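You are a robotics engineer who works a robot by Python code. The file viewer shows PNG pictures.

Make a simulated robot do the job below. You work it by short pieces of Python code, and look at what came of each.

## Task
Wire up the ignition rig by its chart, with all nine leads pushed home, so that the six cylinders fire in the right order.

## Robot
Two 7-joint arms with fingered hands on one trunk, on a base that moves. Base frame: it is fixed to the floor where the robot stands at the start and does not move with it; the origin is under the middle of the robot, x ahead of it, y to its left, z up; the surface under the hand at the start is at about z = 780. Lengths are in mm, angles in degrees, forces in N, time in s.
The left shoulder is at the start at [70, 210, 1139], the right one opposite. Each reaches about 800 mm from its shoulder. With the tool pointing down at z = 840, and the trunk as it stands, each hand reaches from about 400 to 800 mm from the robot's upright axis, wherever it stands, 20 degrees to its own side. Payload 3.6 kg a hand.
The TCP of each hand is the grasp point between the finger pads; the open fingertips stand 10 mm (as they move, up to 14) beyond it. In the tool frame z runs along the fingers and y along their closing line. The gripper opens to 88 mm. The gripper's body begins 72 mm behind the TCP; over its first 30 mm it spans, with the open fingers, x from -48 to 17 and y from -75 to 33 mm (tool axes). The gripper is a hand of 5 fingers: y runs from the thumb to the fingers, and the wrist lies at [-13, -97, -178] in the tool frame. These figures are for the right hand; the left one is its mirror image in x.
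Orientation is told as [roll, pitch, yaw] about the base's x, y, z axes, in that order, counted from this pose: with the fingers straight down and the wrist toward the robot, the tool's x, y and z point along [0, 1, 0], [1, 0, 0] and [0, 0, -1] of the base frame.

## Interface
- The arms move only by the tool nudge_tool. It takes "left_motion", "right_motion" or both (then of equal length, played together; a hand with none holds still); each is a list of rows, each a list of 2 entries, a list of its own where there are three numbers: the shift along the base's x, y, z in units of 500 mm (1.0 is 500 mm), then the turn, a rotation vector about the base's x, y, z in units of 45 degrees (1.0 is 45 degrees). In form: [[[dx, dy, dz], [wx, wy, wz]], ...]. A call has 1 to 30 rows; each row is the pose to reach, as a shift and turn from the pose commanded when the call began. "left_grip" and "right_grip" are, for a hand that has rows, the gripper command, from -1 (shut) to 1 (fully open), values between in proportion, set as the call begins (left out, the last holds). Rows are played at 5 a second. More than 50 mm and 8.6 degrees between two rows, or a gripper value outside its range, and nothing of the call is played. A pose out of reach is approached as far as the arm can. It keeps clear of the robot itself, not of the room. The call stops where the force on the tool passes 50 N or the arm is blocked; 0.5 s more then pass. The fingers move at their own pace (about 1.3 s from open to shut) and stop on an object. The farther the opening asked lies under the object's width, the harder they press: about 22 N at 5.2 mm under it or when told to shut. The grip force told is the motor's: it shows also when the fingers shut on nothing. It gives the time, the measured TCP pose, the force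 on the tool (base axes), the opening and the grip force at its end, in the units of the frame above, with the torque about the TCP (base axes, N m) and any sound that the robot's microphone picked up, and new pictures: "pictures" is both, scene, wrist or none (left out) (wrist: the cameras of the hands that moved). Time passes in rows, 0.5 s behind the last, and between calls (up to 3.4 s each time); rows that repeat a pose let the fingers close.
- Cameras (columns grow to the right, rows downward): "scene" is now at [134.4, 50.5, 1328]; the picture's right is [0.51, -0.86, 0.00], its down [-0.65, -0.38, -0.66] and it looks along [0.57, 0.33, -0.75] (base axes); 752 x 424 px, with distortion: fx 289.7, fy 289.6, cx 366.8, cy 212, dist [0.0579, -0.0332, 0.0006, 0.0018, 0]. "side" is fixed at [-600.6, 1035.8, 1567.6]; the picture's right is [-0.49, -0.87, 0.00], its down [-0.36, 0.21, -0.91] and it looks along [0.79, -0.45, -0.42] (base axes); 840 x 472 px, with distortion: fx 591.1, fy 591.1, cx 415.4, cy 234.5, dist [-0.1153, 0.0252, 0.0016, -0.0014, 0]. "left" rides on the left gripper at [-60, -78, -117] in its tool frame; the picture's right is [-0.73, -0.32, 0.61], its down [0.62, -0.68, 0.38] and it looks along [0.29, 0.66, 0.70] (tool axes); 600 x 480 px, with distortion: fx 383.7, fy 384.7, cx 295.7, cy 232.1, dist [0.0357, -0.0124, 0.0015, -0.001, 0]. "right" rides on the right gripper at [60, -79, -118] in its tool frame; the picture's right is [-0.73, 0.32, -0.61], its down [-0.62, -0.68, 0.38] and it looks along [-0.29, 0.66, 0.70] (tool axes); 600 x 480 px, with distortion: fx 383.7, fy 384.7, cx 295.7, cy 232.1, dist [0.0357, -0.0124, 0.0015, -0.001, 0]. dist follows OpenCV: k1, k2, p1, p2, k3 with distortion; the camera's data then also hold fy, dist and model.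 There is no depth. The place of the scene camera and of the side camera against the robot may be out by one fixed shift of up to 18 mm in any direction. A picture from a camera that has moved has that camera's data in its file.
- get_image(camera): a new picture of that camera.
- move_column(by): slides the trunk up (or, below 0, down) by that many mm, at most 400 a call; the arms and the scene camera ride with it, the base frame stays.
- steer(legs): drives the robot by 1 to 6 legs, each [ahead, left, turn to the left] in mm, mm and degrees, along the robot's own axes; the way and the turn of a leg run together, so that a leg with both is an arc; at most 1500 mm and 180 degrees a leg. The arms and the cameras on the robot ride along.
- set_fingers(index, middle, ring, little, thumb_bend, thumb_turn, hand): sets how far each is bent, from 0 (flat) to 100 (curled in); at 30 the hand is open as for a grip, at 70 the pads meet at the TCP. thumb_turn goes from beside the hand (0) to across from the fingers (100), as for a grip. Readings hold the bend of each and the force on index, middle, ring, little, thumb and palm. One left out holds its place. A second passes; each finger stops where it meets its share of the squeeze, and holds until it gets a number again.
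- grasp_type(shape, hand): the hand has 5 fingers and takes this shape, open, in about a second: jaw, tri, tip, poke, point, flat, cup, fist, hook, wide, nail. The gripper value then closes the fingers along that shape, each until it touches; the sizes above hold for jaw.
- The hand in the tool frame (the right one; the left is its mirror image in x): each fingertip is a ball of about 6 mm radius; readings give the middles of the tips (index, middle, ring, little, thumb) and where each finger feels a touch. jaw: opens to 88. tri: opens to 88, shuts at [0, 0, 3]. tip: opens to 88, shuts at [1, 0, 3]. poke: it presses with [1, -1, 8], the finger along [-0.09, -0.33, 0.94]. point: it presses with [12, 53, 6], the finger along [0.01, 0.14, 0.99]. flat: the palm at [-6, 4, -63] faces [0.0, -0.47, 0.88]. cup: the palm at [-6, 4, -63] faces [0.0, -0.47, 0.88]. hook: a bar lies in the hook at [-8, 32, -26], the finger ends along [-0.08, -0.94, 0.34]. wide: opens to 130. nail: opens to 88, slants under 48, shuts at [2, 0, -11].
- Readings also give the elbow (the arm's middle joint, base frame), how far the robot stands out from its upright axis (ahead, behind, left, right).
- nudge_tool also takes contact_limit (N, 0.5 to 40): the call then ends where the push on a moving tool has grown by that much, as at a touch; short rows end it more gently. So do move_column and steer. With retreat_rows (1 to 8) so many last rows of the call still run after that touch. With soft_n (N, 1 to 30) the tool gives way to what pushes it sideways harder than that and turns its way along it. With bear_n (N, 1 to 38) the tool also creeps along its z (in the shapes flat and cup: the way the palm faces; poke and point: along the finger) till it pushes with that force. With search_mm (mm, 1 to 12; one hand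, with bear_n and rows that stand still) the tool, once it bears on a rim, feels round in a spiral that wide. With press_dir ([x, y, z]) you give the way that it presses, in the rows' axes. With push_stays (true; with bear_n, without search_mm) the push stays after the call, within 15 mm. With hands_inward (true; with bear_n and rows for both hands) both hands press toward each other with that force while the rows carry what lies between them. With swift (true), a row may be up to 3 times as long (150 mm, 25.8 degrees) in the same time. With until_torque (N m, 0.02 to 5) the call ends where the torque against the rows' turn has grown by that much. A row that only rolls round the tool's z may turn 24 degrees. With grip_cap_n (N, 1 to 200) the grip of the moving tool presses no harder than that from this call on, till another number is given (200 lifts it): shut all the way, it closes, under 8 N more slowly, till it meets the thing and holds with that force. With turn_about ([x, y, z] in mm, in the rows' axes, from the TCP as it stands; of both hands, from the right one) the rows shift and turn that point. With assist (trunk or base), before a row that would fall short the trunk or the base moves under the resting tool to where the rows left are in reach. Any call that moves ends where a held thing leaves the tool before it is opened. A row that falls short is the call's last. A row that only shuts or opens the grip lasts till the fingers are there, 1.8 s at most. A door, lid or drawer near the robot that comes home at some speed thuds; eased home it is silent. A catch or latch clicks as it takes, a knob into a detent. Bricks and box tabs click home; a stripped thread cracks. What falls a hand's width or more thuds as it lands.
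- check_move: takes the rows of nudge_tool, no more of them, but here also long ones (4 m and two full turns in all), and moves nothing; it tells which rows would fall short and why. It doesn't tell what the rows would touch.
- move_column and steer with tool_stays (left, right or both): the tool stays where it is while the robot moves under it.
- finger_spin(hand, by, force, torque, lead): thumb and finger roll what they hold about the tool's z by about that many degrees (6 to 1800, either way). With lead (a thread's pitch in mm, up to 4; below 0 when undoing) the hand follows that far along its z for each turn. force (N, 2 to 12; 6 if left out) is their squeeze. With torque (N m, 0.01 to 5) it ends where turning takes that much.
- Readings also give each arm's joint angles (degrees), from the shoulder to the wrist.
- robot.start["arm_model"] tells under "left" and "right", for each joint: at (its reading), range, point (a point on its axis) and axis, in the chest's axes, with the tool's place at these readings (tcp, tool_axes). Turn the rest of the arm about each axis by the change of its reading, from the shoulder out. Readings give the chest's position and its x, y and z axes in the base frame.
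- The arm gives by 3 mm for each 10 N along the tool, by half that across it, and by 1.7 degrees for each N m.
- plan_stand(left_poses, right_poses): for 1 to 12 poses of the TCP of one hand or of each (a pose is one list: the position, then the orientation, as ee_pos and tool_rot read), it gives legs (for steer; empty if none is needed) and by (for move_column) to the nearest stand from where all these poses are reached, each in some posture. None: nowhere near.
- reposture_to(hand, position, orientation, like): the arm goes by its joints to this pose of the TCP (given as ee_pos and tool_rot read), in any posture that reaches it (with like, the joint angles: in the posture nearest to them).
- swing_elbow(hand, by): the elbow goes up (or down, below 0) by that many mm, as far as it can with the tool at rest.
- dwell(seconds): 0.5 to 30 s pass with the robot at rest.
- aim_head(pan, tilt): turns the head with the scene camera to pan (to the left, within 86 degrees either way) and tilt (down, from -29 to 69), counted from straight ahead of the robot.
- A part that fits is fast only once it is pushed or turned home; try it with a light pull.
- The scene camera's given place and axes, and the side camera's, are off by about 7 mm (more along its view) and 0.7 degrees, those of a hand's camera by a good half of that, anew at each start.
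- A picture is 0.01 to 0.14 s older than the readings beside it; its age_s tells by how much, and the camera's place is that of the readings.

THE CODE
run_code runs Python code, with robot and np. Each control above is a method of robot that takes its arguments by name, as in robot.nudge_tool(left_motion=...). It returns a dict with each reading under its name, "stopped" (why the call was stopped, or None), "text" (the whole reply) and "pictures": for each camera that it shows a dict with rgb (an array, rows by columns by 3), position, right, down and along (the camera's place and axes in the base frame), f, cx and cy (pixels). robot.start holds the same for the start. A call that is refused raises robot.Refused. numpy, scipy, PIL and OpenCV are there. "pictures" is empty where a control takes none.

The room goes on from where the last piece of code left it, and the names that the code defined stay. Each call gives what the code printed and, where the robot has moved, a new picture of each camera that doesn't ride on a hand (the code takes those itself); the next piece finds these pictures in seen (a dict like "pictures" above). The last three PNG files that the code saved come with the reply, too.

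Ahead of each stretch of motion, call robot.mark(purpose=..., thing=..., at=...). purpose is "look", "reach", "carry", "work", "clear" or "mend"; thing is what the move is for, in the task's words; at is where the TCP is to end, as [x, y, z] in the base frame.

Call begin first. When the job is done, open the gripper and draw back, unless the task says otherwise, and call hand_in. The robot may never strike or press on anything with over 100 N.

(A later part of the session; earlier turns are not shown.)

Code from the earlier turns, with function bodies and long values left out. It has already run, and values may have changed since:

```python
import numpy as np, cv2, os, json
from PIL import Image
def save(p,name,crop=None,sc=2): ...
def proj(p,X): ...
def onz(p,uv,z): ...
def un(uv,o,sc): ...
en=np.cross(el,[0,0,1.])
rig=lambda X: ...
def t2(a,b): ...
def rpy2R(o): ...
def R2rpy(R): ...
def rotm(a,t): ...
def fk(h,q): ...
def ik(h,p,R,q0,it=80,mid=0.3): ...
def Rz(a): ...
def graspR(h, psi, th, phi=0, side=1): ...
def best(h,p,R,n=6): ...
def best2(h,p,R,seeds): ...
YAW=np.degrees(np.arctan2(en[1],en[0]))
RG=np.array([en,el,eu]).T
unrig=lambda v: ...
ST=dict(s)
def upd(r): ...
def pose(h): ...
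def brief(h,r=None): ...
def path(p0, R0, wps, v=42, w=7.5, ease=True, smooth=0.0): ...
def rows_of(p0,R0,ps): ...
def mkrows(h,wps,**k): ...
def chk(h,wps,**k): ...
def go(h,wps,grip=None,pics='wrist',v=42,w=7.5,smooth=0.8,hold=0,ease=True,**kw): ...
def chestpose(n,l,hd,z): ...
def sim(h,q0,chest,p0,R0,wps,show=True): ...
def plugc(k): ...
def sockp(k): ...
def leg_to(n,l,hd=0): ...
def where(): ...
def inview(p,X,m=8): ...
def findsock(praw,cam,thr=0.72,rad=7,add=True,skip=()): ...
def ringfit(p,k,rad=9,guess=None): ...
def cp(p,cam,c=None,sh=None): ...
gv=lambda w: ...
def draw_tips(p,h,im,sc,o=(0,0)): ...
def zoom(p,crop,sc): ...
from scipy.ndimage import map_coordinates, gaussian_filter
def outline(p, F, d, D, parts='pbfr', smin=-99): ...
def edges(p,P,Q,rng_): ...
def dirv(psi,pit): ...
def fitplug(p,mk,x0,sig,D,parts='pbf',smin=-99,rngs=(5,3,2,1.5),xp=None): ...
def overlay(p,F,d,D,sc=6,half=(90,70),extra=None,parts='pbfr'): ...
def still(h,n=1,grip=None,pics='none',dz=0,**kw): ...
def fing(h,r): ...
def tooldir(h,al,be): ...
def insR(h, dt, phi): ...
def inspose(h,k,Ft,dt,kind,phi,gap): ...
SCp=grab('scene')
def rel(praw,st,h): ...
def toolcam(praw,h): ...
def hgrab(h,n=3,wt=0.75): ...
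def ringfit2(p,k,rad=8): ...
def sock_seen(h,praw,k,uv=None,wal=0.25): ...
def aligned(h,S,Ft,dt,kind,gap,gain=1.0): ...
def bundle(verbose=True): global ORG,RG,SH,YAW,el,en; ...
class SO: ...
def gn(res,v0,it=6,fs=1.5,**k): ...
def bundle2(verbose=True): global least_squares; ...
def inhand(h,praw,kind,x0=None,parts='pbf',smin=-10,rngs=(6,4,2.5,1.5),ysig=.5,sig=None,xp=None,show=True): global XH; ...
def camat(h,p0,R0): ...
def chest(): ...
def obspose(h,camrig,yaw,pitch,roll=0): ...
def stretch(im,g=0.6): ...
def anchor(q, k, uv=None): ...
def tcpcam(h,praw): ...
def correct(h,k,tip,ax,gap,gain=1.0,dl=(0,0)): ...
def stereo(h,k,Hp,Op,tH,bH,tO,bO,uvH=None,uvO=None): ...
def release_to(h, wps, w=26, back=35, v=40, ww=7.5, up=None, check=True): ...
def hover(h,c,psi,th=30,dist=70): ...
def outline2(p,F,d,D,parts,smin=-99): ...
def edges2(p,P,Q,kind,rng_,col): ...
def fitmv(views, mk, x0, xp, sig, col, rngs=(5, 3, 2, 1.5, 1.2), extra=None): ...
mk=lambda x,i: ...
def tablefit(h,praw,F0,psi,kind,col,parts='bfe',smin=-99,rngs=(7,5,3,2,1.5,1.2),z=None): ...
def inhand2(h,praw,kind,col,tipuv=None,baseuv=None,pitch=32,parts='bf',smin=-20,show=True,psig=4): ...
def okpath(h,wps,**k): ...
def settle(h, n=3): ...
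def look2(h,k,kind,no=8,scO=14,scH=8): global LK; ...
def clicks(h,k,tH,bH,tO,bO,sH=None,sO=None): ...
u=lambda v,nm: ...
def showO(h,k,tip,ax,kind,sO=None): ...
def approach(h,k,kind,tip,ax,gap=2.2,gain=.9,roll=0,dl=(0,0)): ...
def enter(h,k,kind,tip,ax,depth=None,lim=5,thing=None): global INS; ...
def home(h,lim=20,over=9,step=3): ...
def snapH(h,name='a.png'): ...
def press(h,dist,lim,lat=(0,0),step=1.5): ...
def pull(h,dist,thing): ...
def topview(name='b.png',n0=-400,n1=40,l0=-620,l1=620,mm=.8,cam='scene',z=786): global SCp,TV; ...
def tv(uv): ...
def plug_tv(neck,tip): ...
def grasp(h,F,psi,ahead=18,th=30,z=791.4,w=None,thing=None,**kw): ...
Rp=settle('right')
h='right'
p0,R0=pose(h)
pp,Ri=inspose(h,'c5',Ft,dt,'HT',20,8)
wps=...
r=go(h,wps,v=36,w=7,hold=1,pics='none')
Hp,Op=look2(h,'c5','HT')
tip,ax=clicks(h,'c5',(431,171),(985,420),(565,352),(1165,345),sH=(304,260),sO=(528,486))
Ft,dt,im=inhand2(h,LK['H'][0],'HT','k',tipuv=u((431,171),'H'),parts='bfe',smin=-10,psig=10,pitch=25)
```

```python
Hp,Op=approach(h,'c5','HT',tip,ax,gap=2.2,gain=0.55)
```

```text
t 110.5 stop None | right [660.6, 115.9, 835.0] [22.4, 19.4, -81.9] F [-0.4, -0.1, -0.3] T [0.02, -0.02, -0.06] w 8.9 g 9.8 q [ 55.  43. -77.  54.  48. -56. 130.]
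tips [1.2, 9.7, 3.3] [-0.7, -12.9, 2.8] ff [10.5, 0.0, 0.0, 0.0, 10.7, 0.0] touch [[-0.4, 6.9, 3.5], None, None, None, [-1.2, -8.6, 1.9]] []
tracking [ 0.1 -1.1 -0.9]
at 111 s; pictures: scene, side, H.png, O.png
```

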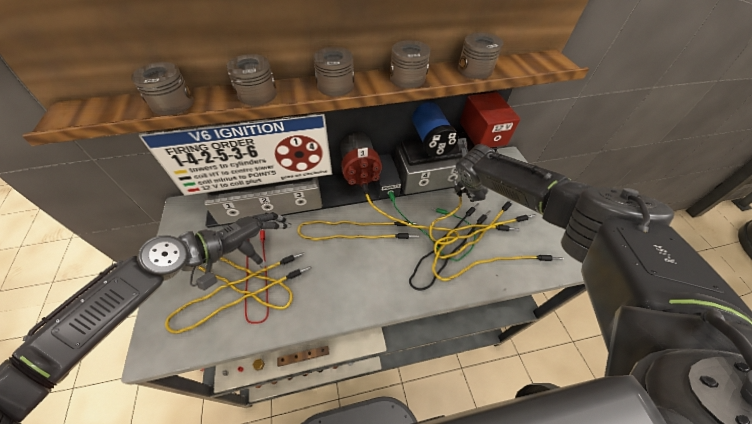

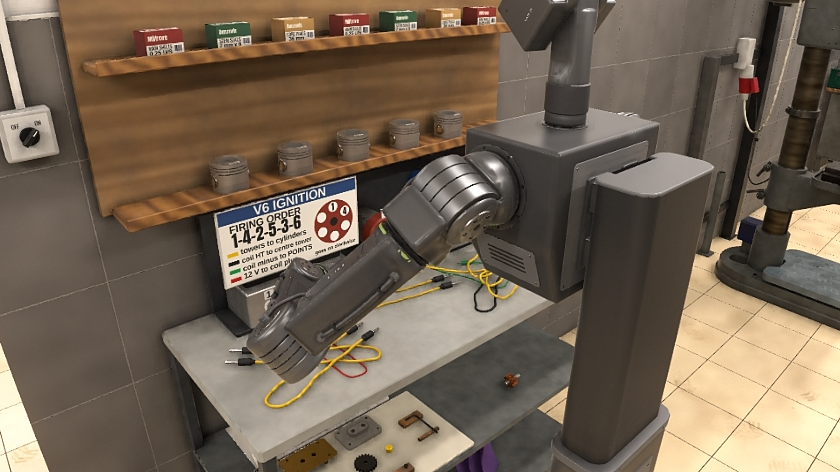

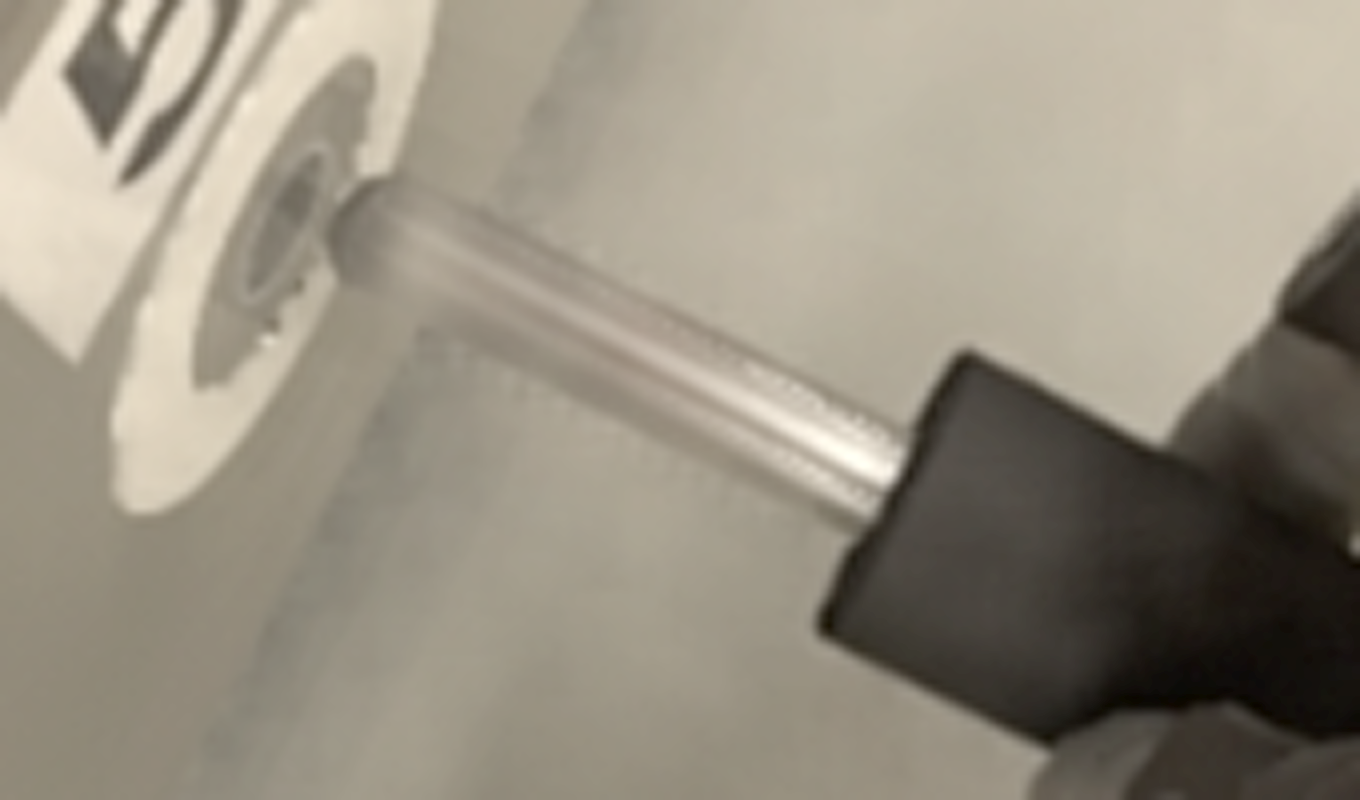

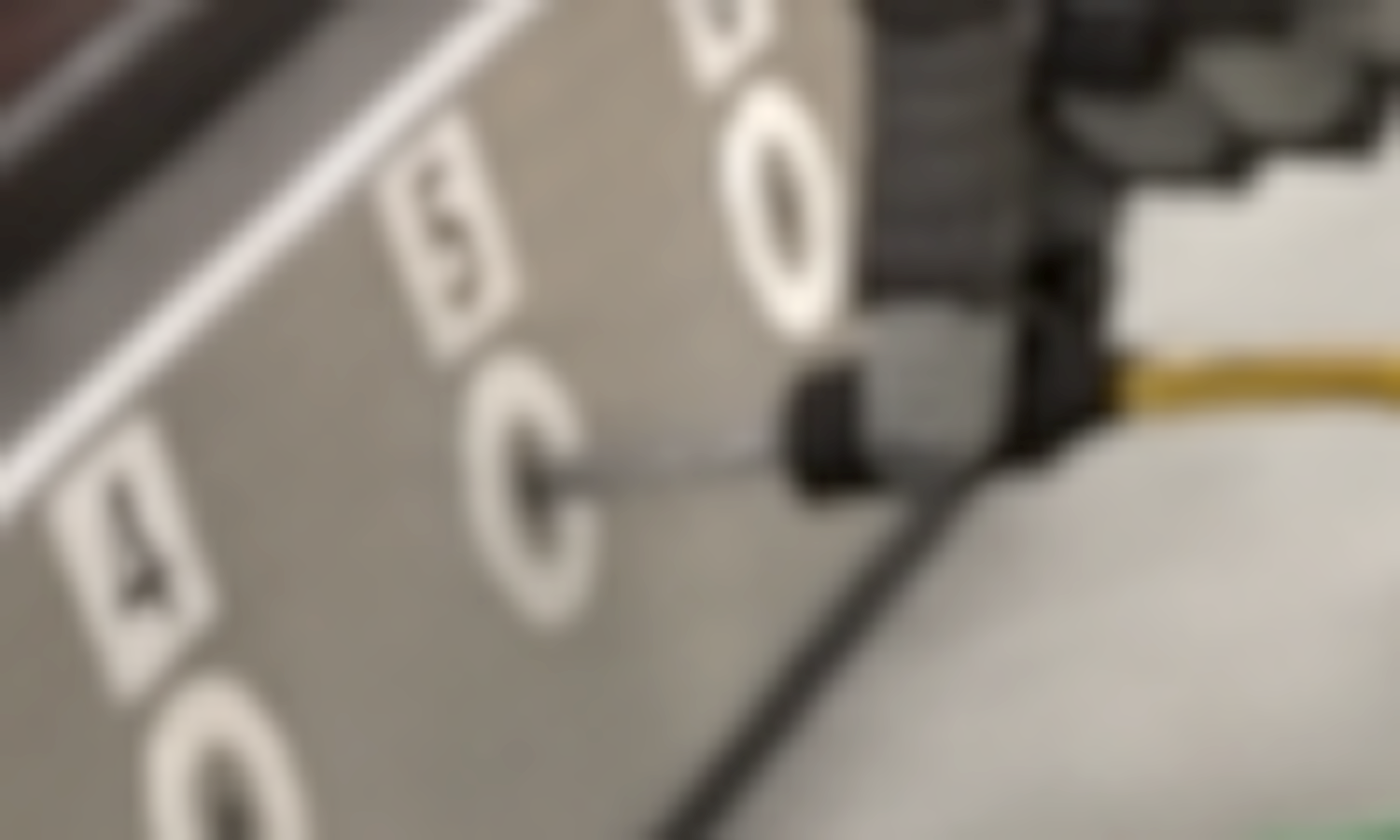

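```python
def tilt_of(h): 
    R=pose(h)[1]; x=R[:,0]*(1 if h=='right' else -1); return np.degrees(np.arctan2(R[:,2]@en,x@en))
def home(h,lim=26,over=None,step=3,th=None):
    over=over or (18 if INS['kind']=='HT' else 10)
    p0,R0=pose(h); e=INS['home']-p0; n=e@en; lat=e-n*en; m=np.array([0,0,2.6]); dth=0 if th is None else max(0,th-tilt_of(h))
    ts=list(np.arange(step,max(n+3,0),step)); t=ts[-1] if ts else 0; ts+=list(np.arange(t+2,n+over+1,2)); ps=[]
    for t in ts:
        R=R0@rotm(np.array([0,1.,0]),np.radians(dth*min(1,t/12))*(1 if h=='right' else -1)); ps.append((p0+R0@m-R@m+t*en+lat*min(1,t/5),R))
    r=upd(robot.nudge_tool(**{h+'_motion':rows_of(p0,R0,ps)},contact_limit=lim)); brief(h); fing(h,r)
    print('to home',RG.T@(INS['home']-pose(h)[0]),'F rig',RG.T@ST[h+'_wrist_force'],'tilt %.0f'%tilt_of(h),'HEARD',r.get('heard')); return r
R=pose(h)[1]@rotm(np.array([0,1.,0]),.1); print(tilt_of(h),np.degrees(np.arctan2(R[:,2]@en,R[:,0]@en)))
tip,ax=clicks(h,'c5',(331,222),(880,492),(545,466),(1120,390),sH=(284,222),sO=(528,486))
r=enter(h,'c5','HT',tip,ax,lim=6,thing='yellow lead into cylinder 5'); snapH(h);
```

```text
23.526904113627776 29.256482064936005
anchor shifts [ 0.6  0.9 -0. ] [ 0.3  0.4 -0.9] | tip-socket [-2.4 -0.6  1.5] axis l,z [-2.5  8.6] obs px resid [-0.  0.]
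tool tip [45.9 -3.8 15.7] pitch 14.5 yaw -3.7
t 113.2 stop None | right [678.7, 119.8, 841.9] [22.2, 19.5, -81.9] F [-2.4, 0.9, 0.4] T [-0.03, 0.03, 0.01] w 8.2 g 21.6 q [ 57.  39. -76.  47.  50. -55. 125.]
tips [1.2, 9.7, 3.3] [-1.3, -10.9, 1.6] ff [21.2, 0.1, 0.0, 0.0, 21.8, 0.0] touch [[0.6, 7.2, 3.0], None, None, None, [0.2, -6.6, 1.7]] []
depth 16.2 to home [13.3 -1.5 -1.8] F rig [-2.2  1.4  0.4]
at 113 s; pictures: scene, side, a.png
```

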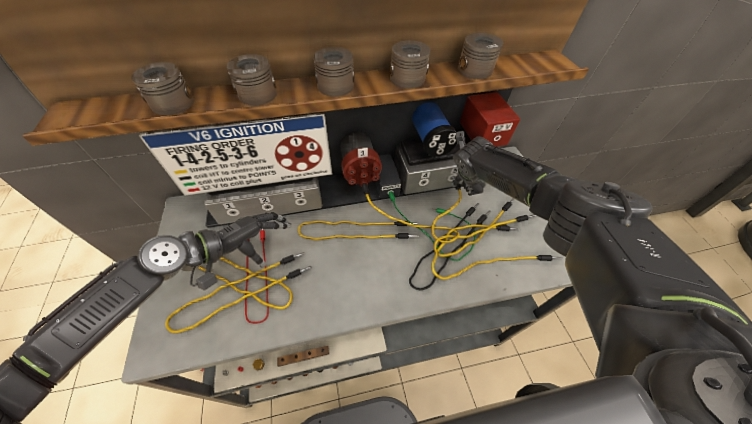

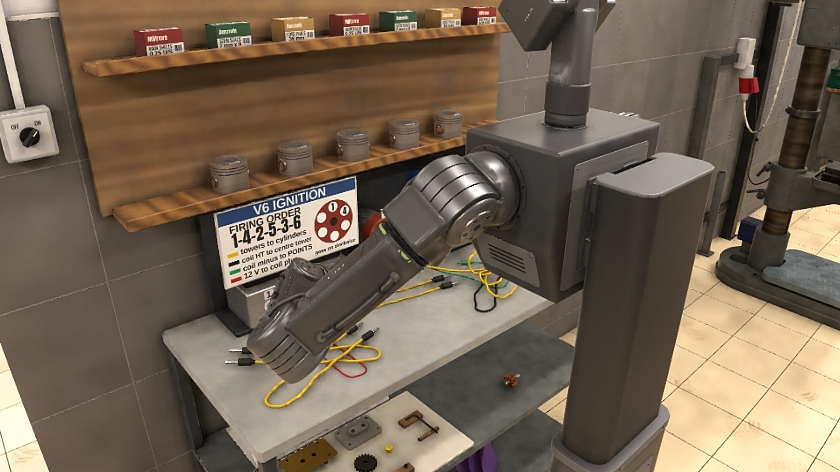

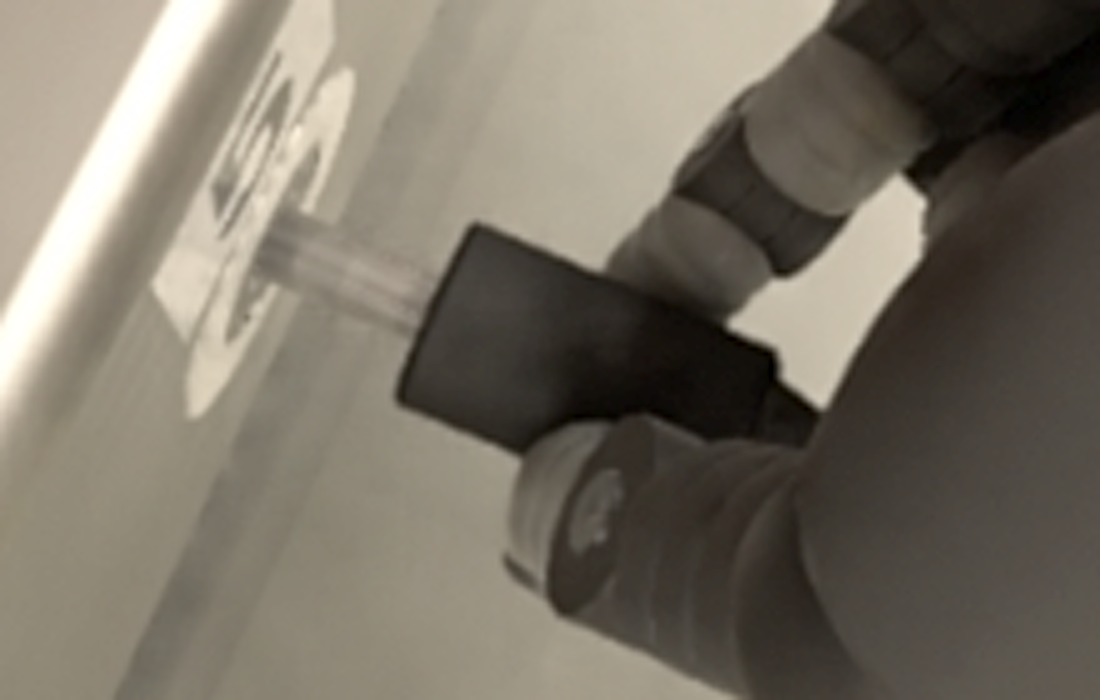

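```python
def finish(h,thing,th=32,lim=26):
    r=home(h,lim=lim,th=th)
    if r.get('heard') and 'snap' in r['heard']:
        Fn=-(RG.T@ST[h+'_wrist_force'])[0]; r=pull(h,0.5*max(Fn,0)+(2.5 if INS['kind']=='HT' else 1.5),thing)
    snapH(h); return r
r=finish(h,'the yellow lead at cylinder 5')
```

```text
t 116.4 stop None | right [701.8, 121.9, 840.5] [30.4, 19.3, -82.2] F [-23.5, -0.9, 4.0] T [-0.01, 0.16, -0.17] w 8.1 g 23.1 q [ 57.  35. -78.  40.  46. -47. 132.]
tips [0.6, 8.5, 3.4] [-8.1, -11.2, 0.8] ff [19.2, 0.0, 0.0, 0.0, 24.3, 0.0] touch [[-0.3, 7.6, 3.2], None, None, None, [-7.7, -7.3, 1.2]] [('heard', 'snap')]
to home [-9.8  1.  -0.4] F rig [-23.2   3.8   4. ] tilt 32 HEARD snap
t 117.6 stop None | right [696.6, 122.5, 840.5] [31.0, 19.4, -81.9] F [1.9, 0.2, 3.0] T [-0.01, 0.04, -0.07] w 8.1 g 22.5 q [ 56.  39. -78.  47.  44. -48. 136.]
tips [0.6, 8.5, 3.4] [-4.2, -10.8, 0.9] ff [21.2, 0.1, 0.2, 0.1, 21.1, 0.1] touch [[0.5, 7.1, 3.1], None, None, None, [-5.3, -8.1, 1.0]] []
moved [-5.   1.6  0. ] F rig [ 1.9 -0.2  3. ]
at 118 s; pictures: scene, side, a.png
```

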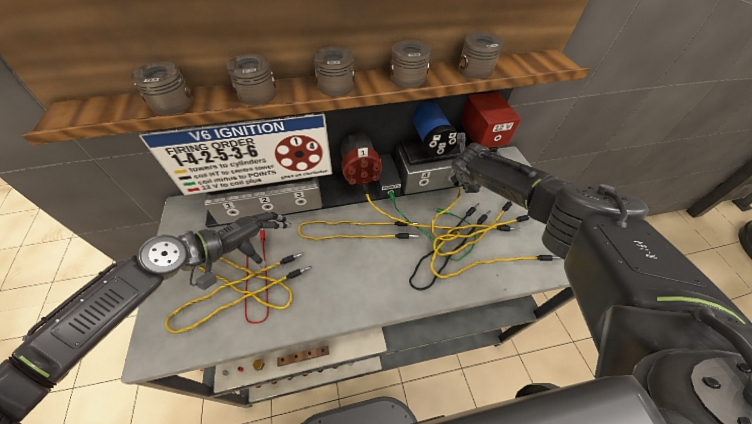

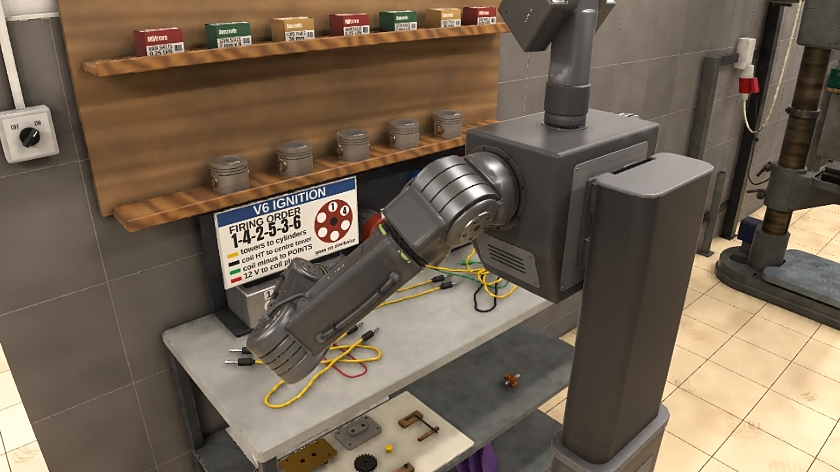

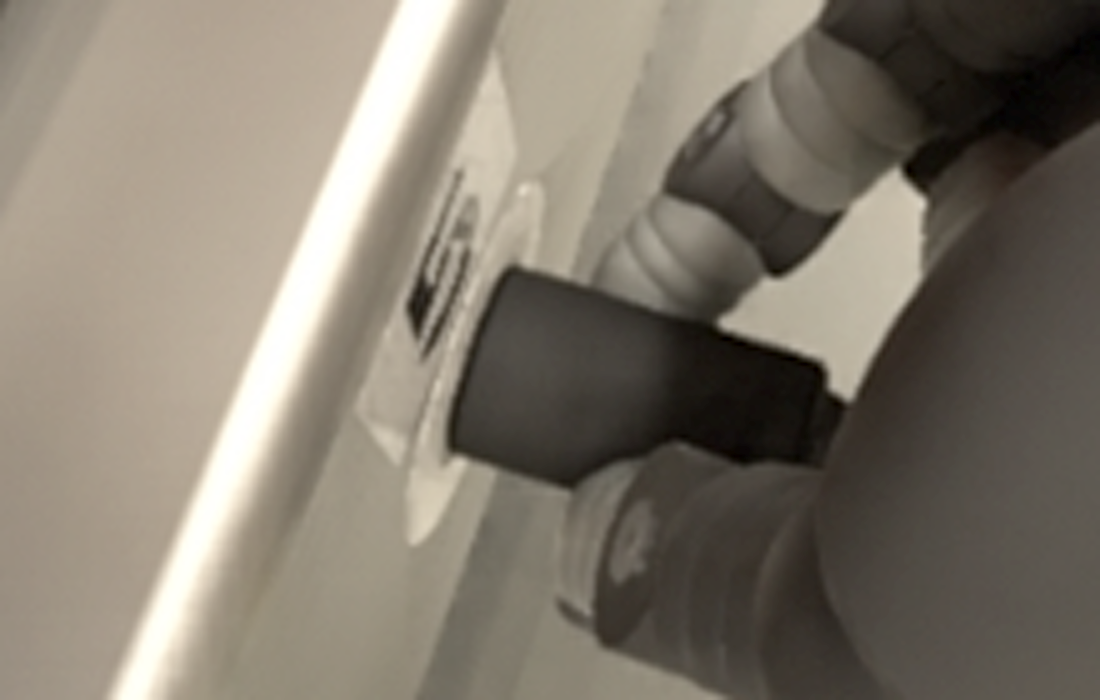

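```python
where(); lr=rig(ST['chest position'])[1]
pO,RO=obspose('right',(-320,lr-190,1020),-45,25,-20); print(rig(pO))
robot.mark(purpose='clear',thing='yellow lead at cylinder 5',at=pO.tolist())
r=release_to('right',[(unrig([-130,-230,935]),graspR('right',YAW+10,35,25)),(pO,RO)],w=30)
Lp=hgrab('left',4); save(Lp,'a.png',(280,40,600,260),5); topview(l0=-600,l1=300,mm=.55)
```

```text
robot rig [-669.6  145.4 1278.9] hd 0.5
[-219.1   33.3  934.4]
t 124.5 stop None | right [434.2, 380.8, 933.0] [19.7, -24.8, 56.6] F [-0.9, -0.8, -0.5] T [0.0, -0.02, 0.02] w 30.7 g 0.1 q [ 51.  62. -87. 108. -43.  10. 120.]
at 124 s; pictures: scene, side, a.png, b.png
```

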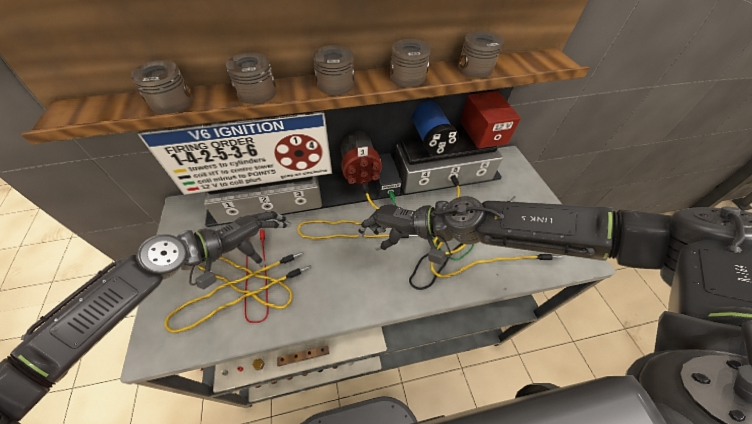

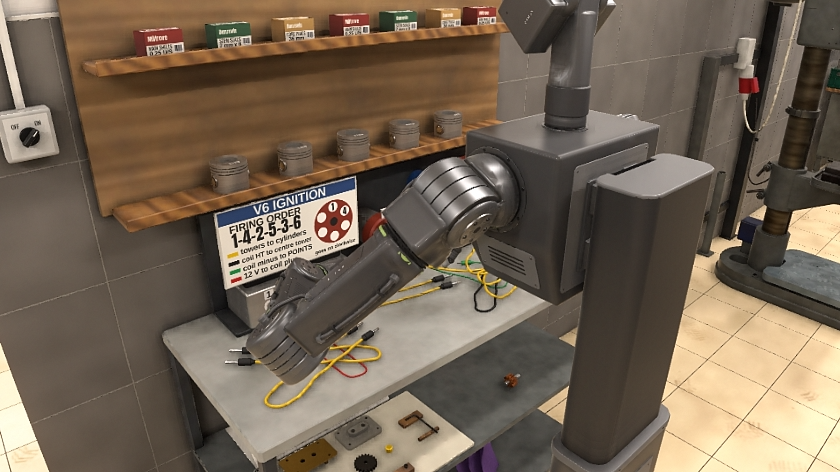

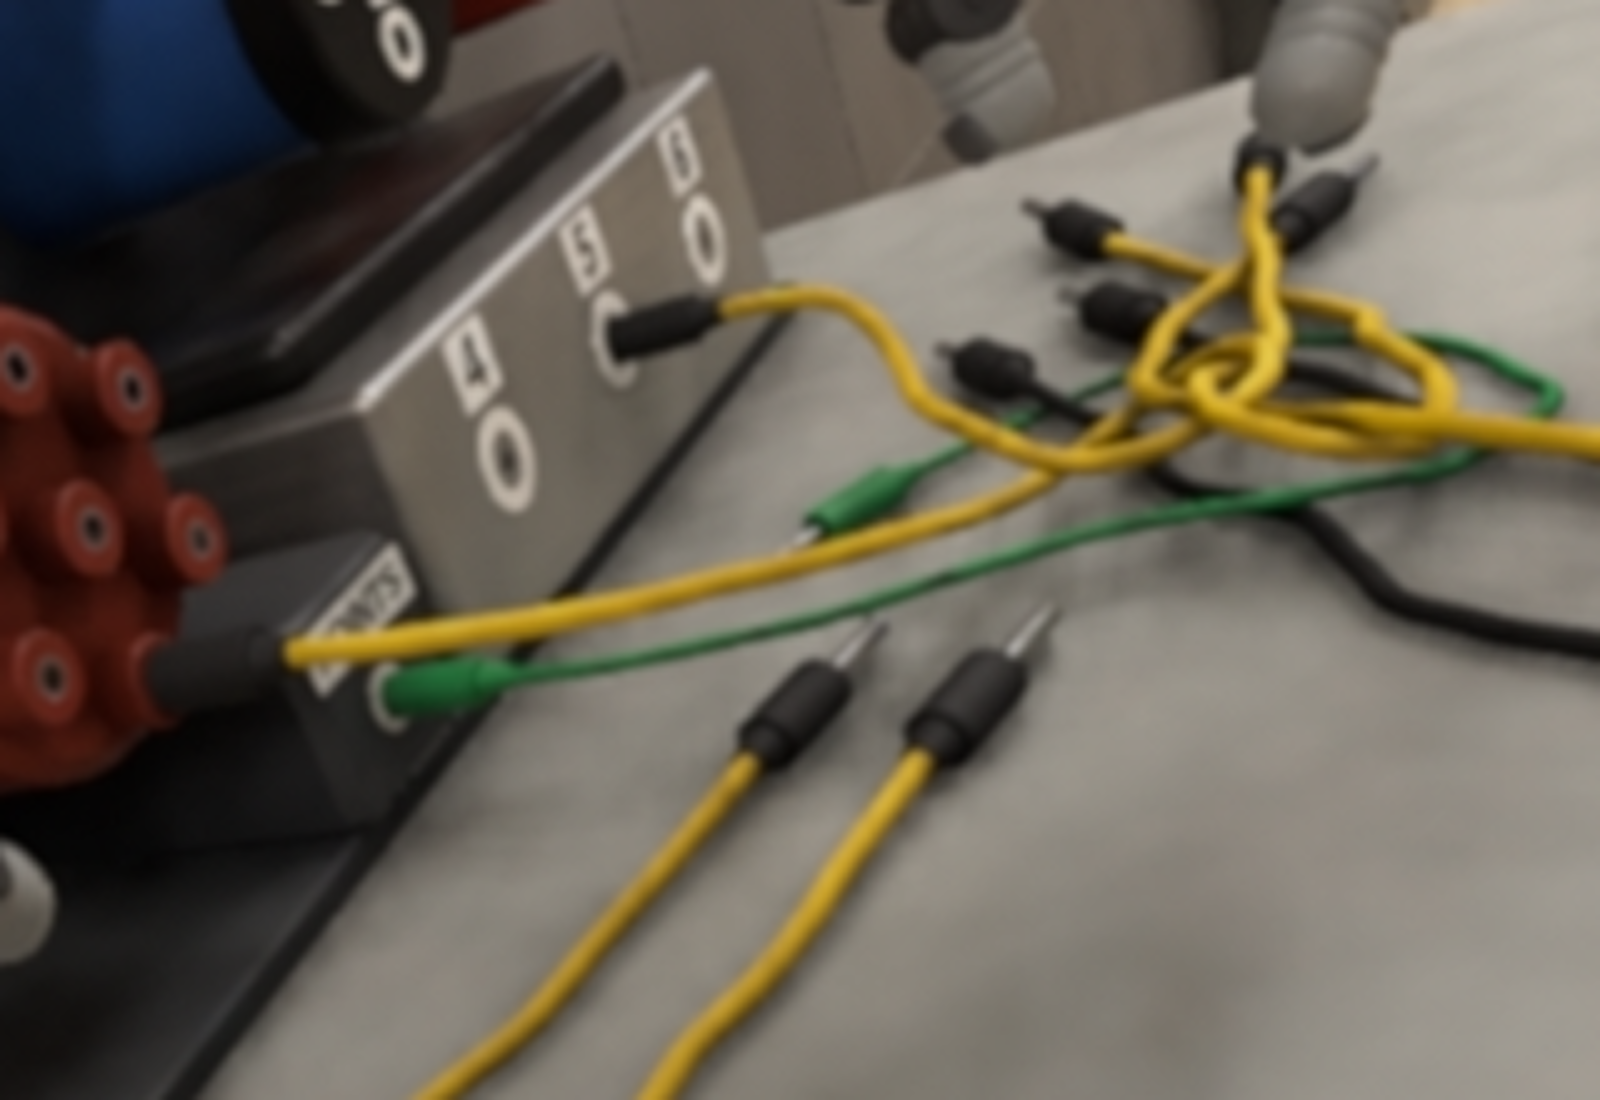

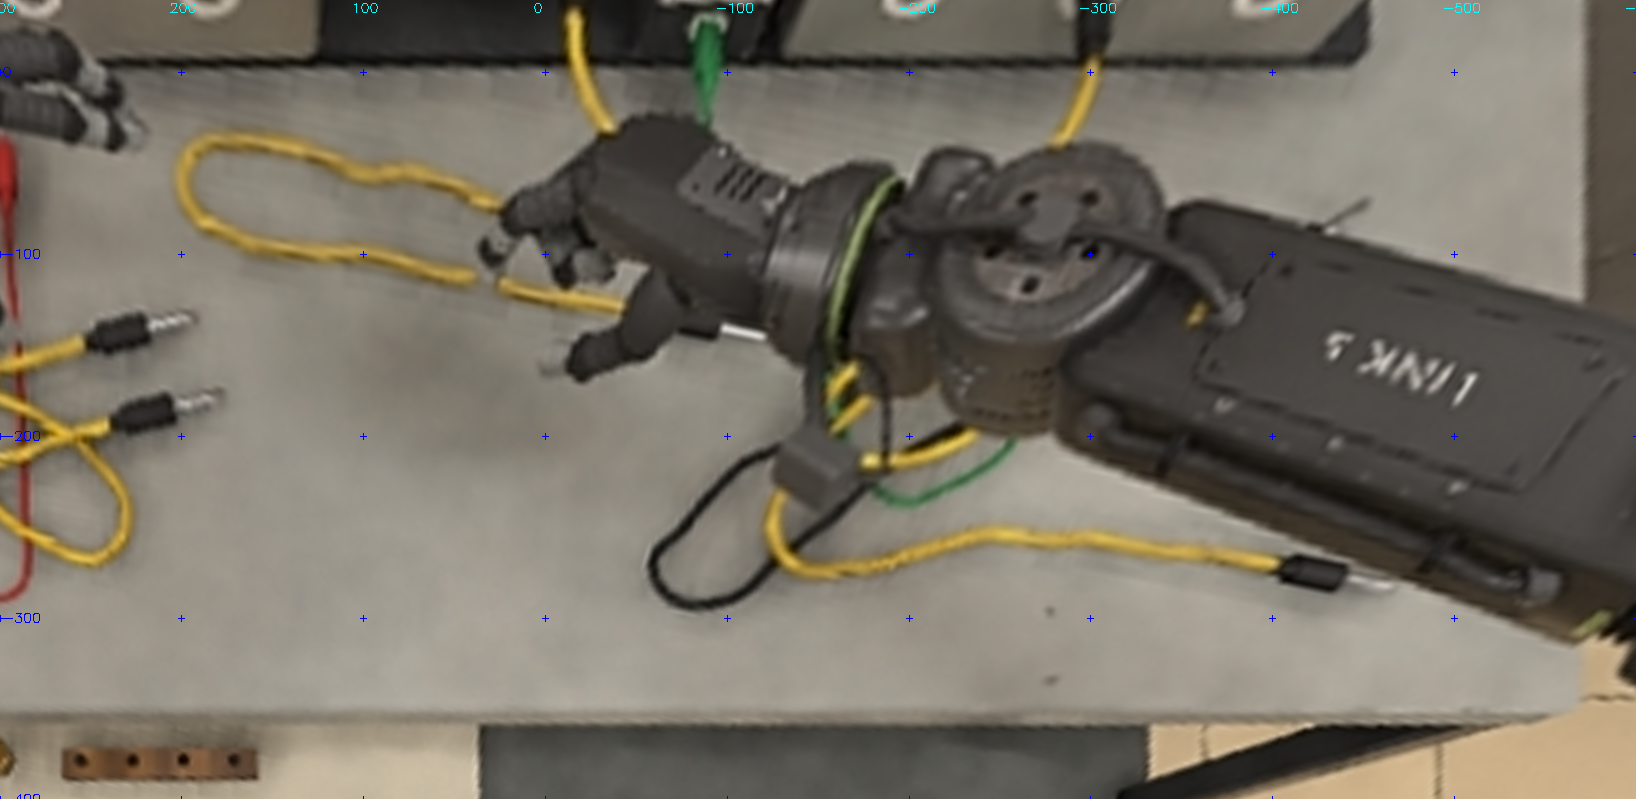

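```python
Rp=hgrab('right',3); save(Rp,'a.png')
qL=tcpcam('left',Lp); qS=cp(SCp,'scene')
def yellow(im):
    f=im.astype(float); return ((f[...,0]+f[...,1])/2-f[...,2])/(f.mean(2)+20)
def along_ray(qA,uvs,views,zr=(783,900)):
    out=[]
    for uv in uvs:
        zs=np.arange(*zr,.5); X=np.array([onz(qA,uv,z) for z in zs]); sc=0
        for q in views:
            m=gaussian_filter(yellow(q['rgb']),.7); pr=proj(q,X); sc=sc+map_coordinates(m,[pr[:,1],pr[:,0]],order=1)
        pk=[i for i in range(1,len(zs)-1) if sc[i]>=sc[i-1] and sc[i]>sc[i+1] and sc[i]>.55*len(views)]
        print(np.round(uv),[(rig(X[i]).round().tolist(),round(float(sc[i]),2)) for i in pk])
along_ray(qL,[un(v,(280,40),5) for v in ((310,651),(400,642),(500,628),(600,605),(700,581),(800,555),(900,528),(1000,500))],[cp(Hp_,'scene') for Hp_ in [seen['scene']]][:0]+[qS])
```

```text
[342. 170.] [([-37.0, -4.0, 863.0], 0.66), ([-42.0, 2.0, 866.0], 0.68)]
[360. 168.] [([-58.0, -6.0, 860.0], 0.65)]
[380. 165.] [([-76.0, -14.0, 855.0], 0.55)]
[400. 161.] []
[420. 156.] []
[440. 151.] [([-177.0, 77.0, 896.0], 0.55)]
[460. 145.] []
[480. 140.] []
at 124 s; pictures: a.png
```

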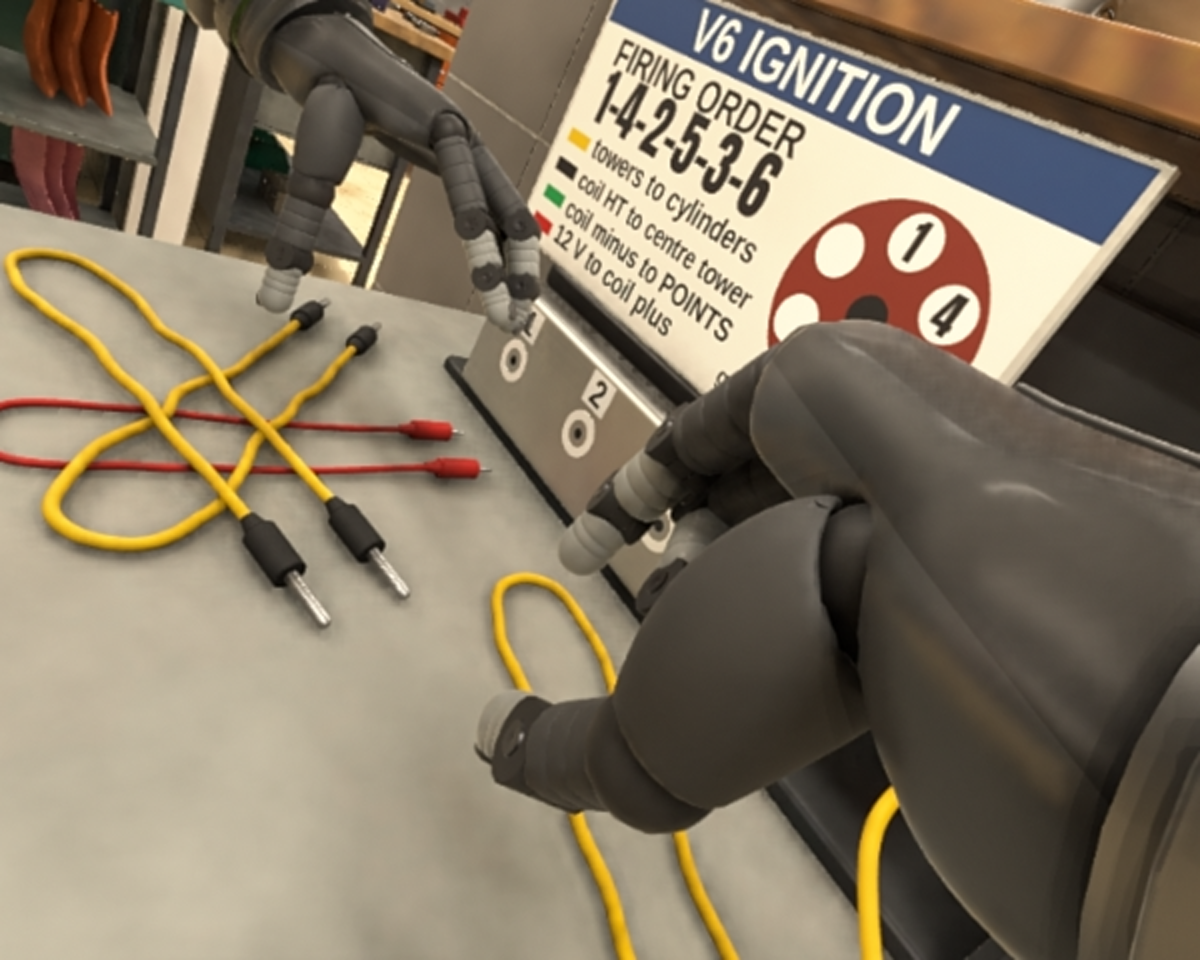

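```python
c,psi=plugc('A2')
robot.mark(purpose='reach',thing='yellow lead for cylinder 3, first plug',at=c.tolist())
r=upd(robot.steer(legs=[leg_to(-665,-130)])); print(r['stopped']); where()
r=upd(robot.aim_head(pan=12,tilt=52))
Lp=hgrab('left',3); Rp=hgrab('right',3); save(Lp,'a.png'); save(Rp,'c.png'); topview(l0=-600,l1=300,mm=.55)
T=findsock(SCp,'scene',rad=8,thr=.88,skip=('pts','T5','c5')); T=findsock(Lp,'left',rad=8,thr=.9,skip=('pts','T5','c5')); T=findsock(Rp,'right',rad=8,thr=.9,skip=('pts','T5','c5'))
```

```text
None
robot rig [-664.8 -125.4 1275.5] hd 0.2
scene c1(0.2,0.5|0.91) c2(0.5,0.2|0.92) c3(0.5,0.2|0.93) c4(0.2,0.2|0.95) c6(0.2,0.0|0.95) minus(0.2,-0.2|0.90) plus(0.2,-0.2|0.88) V12(0.2,-0.2|0.94) T1(0.5,-0.2|0.89) T4(0.5,-0.8|0.88) T6(0.5,-1.0|0.90)
left c4(1.2,0.5|0.97) c6(1.8,0.5|0.97) minus(0.8,-0.2|0.96) plus(1.2,0.0|0.97) HT(1.2,0.0|0.96) V12(1.8,0.0|0.96)
right c1(2.8,2.2|0.95) c2(2.5,2.0|0.96) c3(2.0,1.8|0.97) T1(1.0,1.5|0.97) T4(1.2,1.2|0.98) T2(1.2,1.5|0.97) T3(1.8,1.8|0.96) T6(1.5,1.5|0.97) TC(1.0,1.5|0.97)
at 128 s; pictures: scene, side, a.png, c.png, b.png
```

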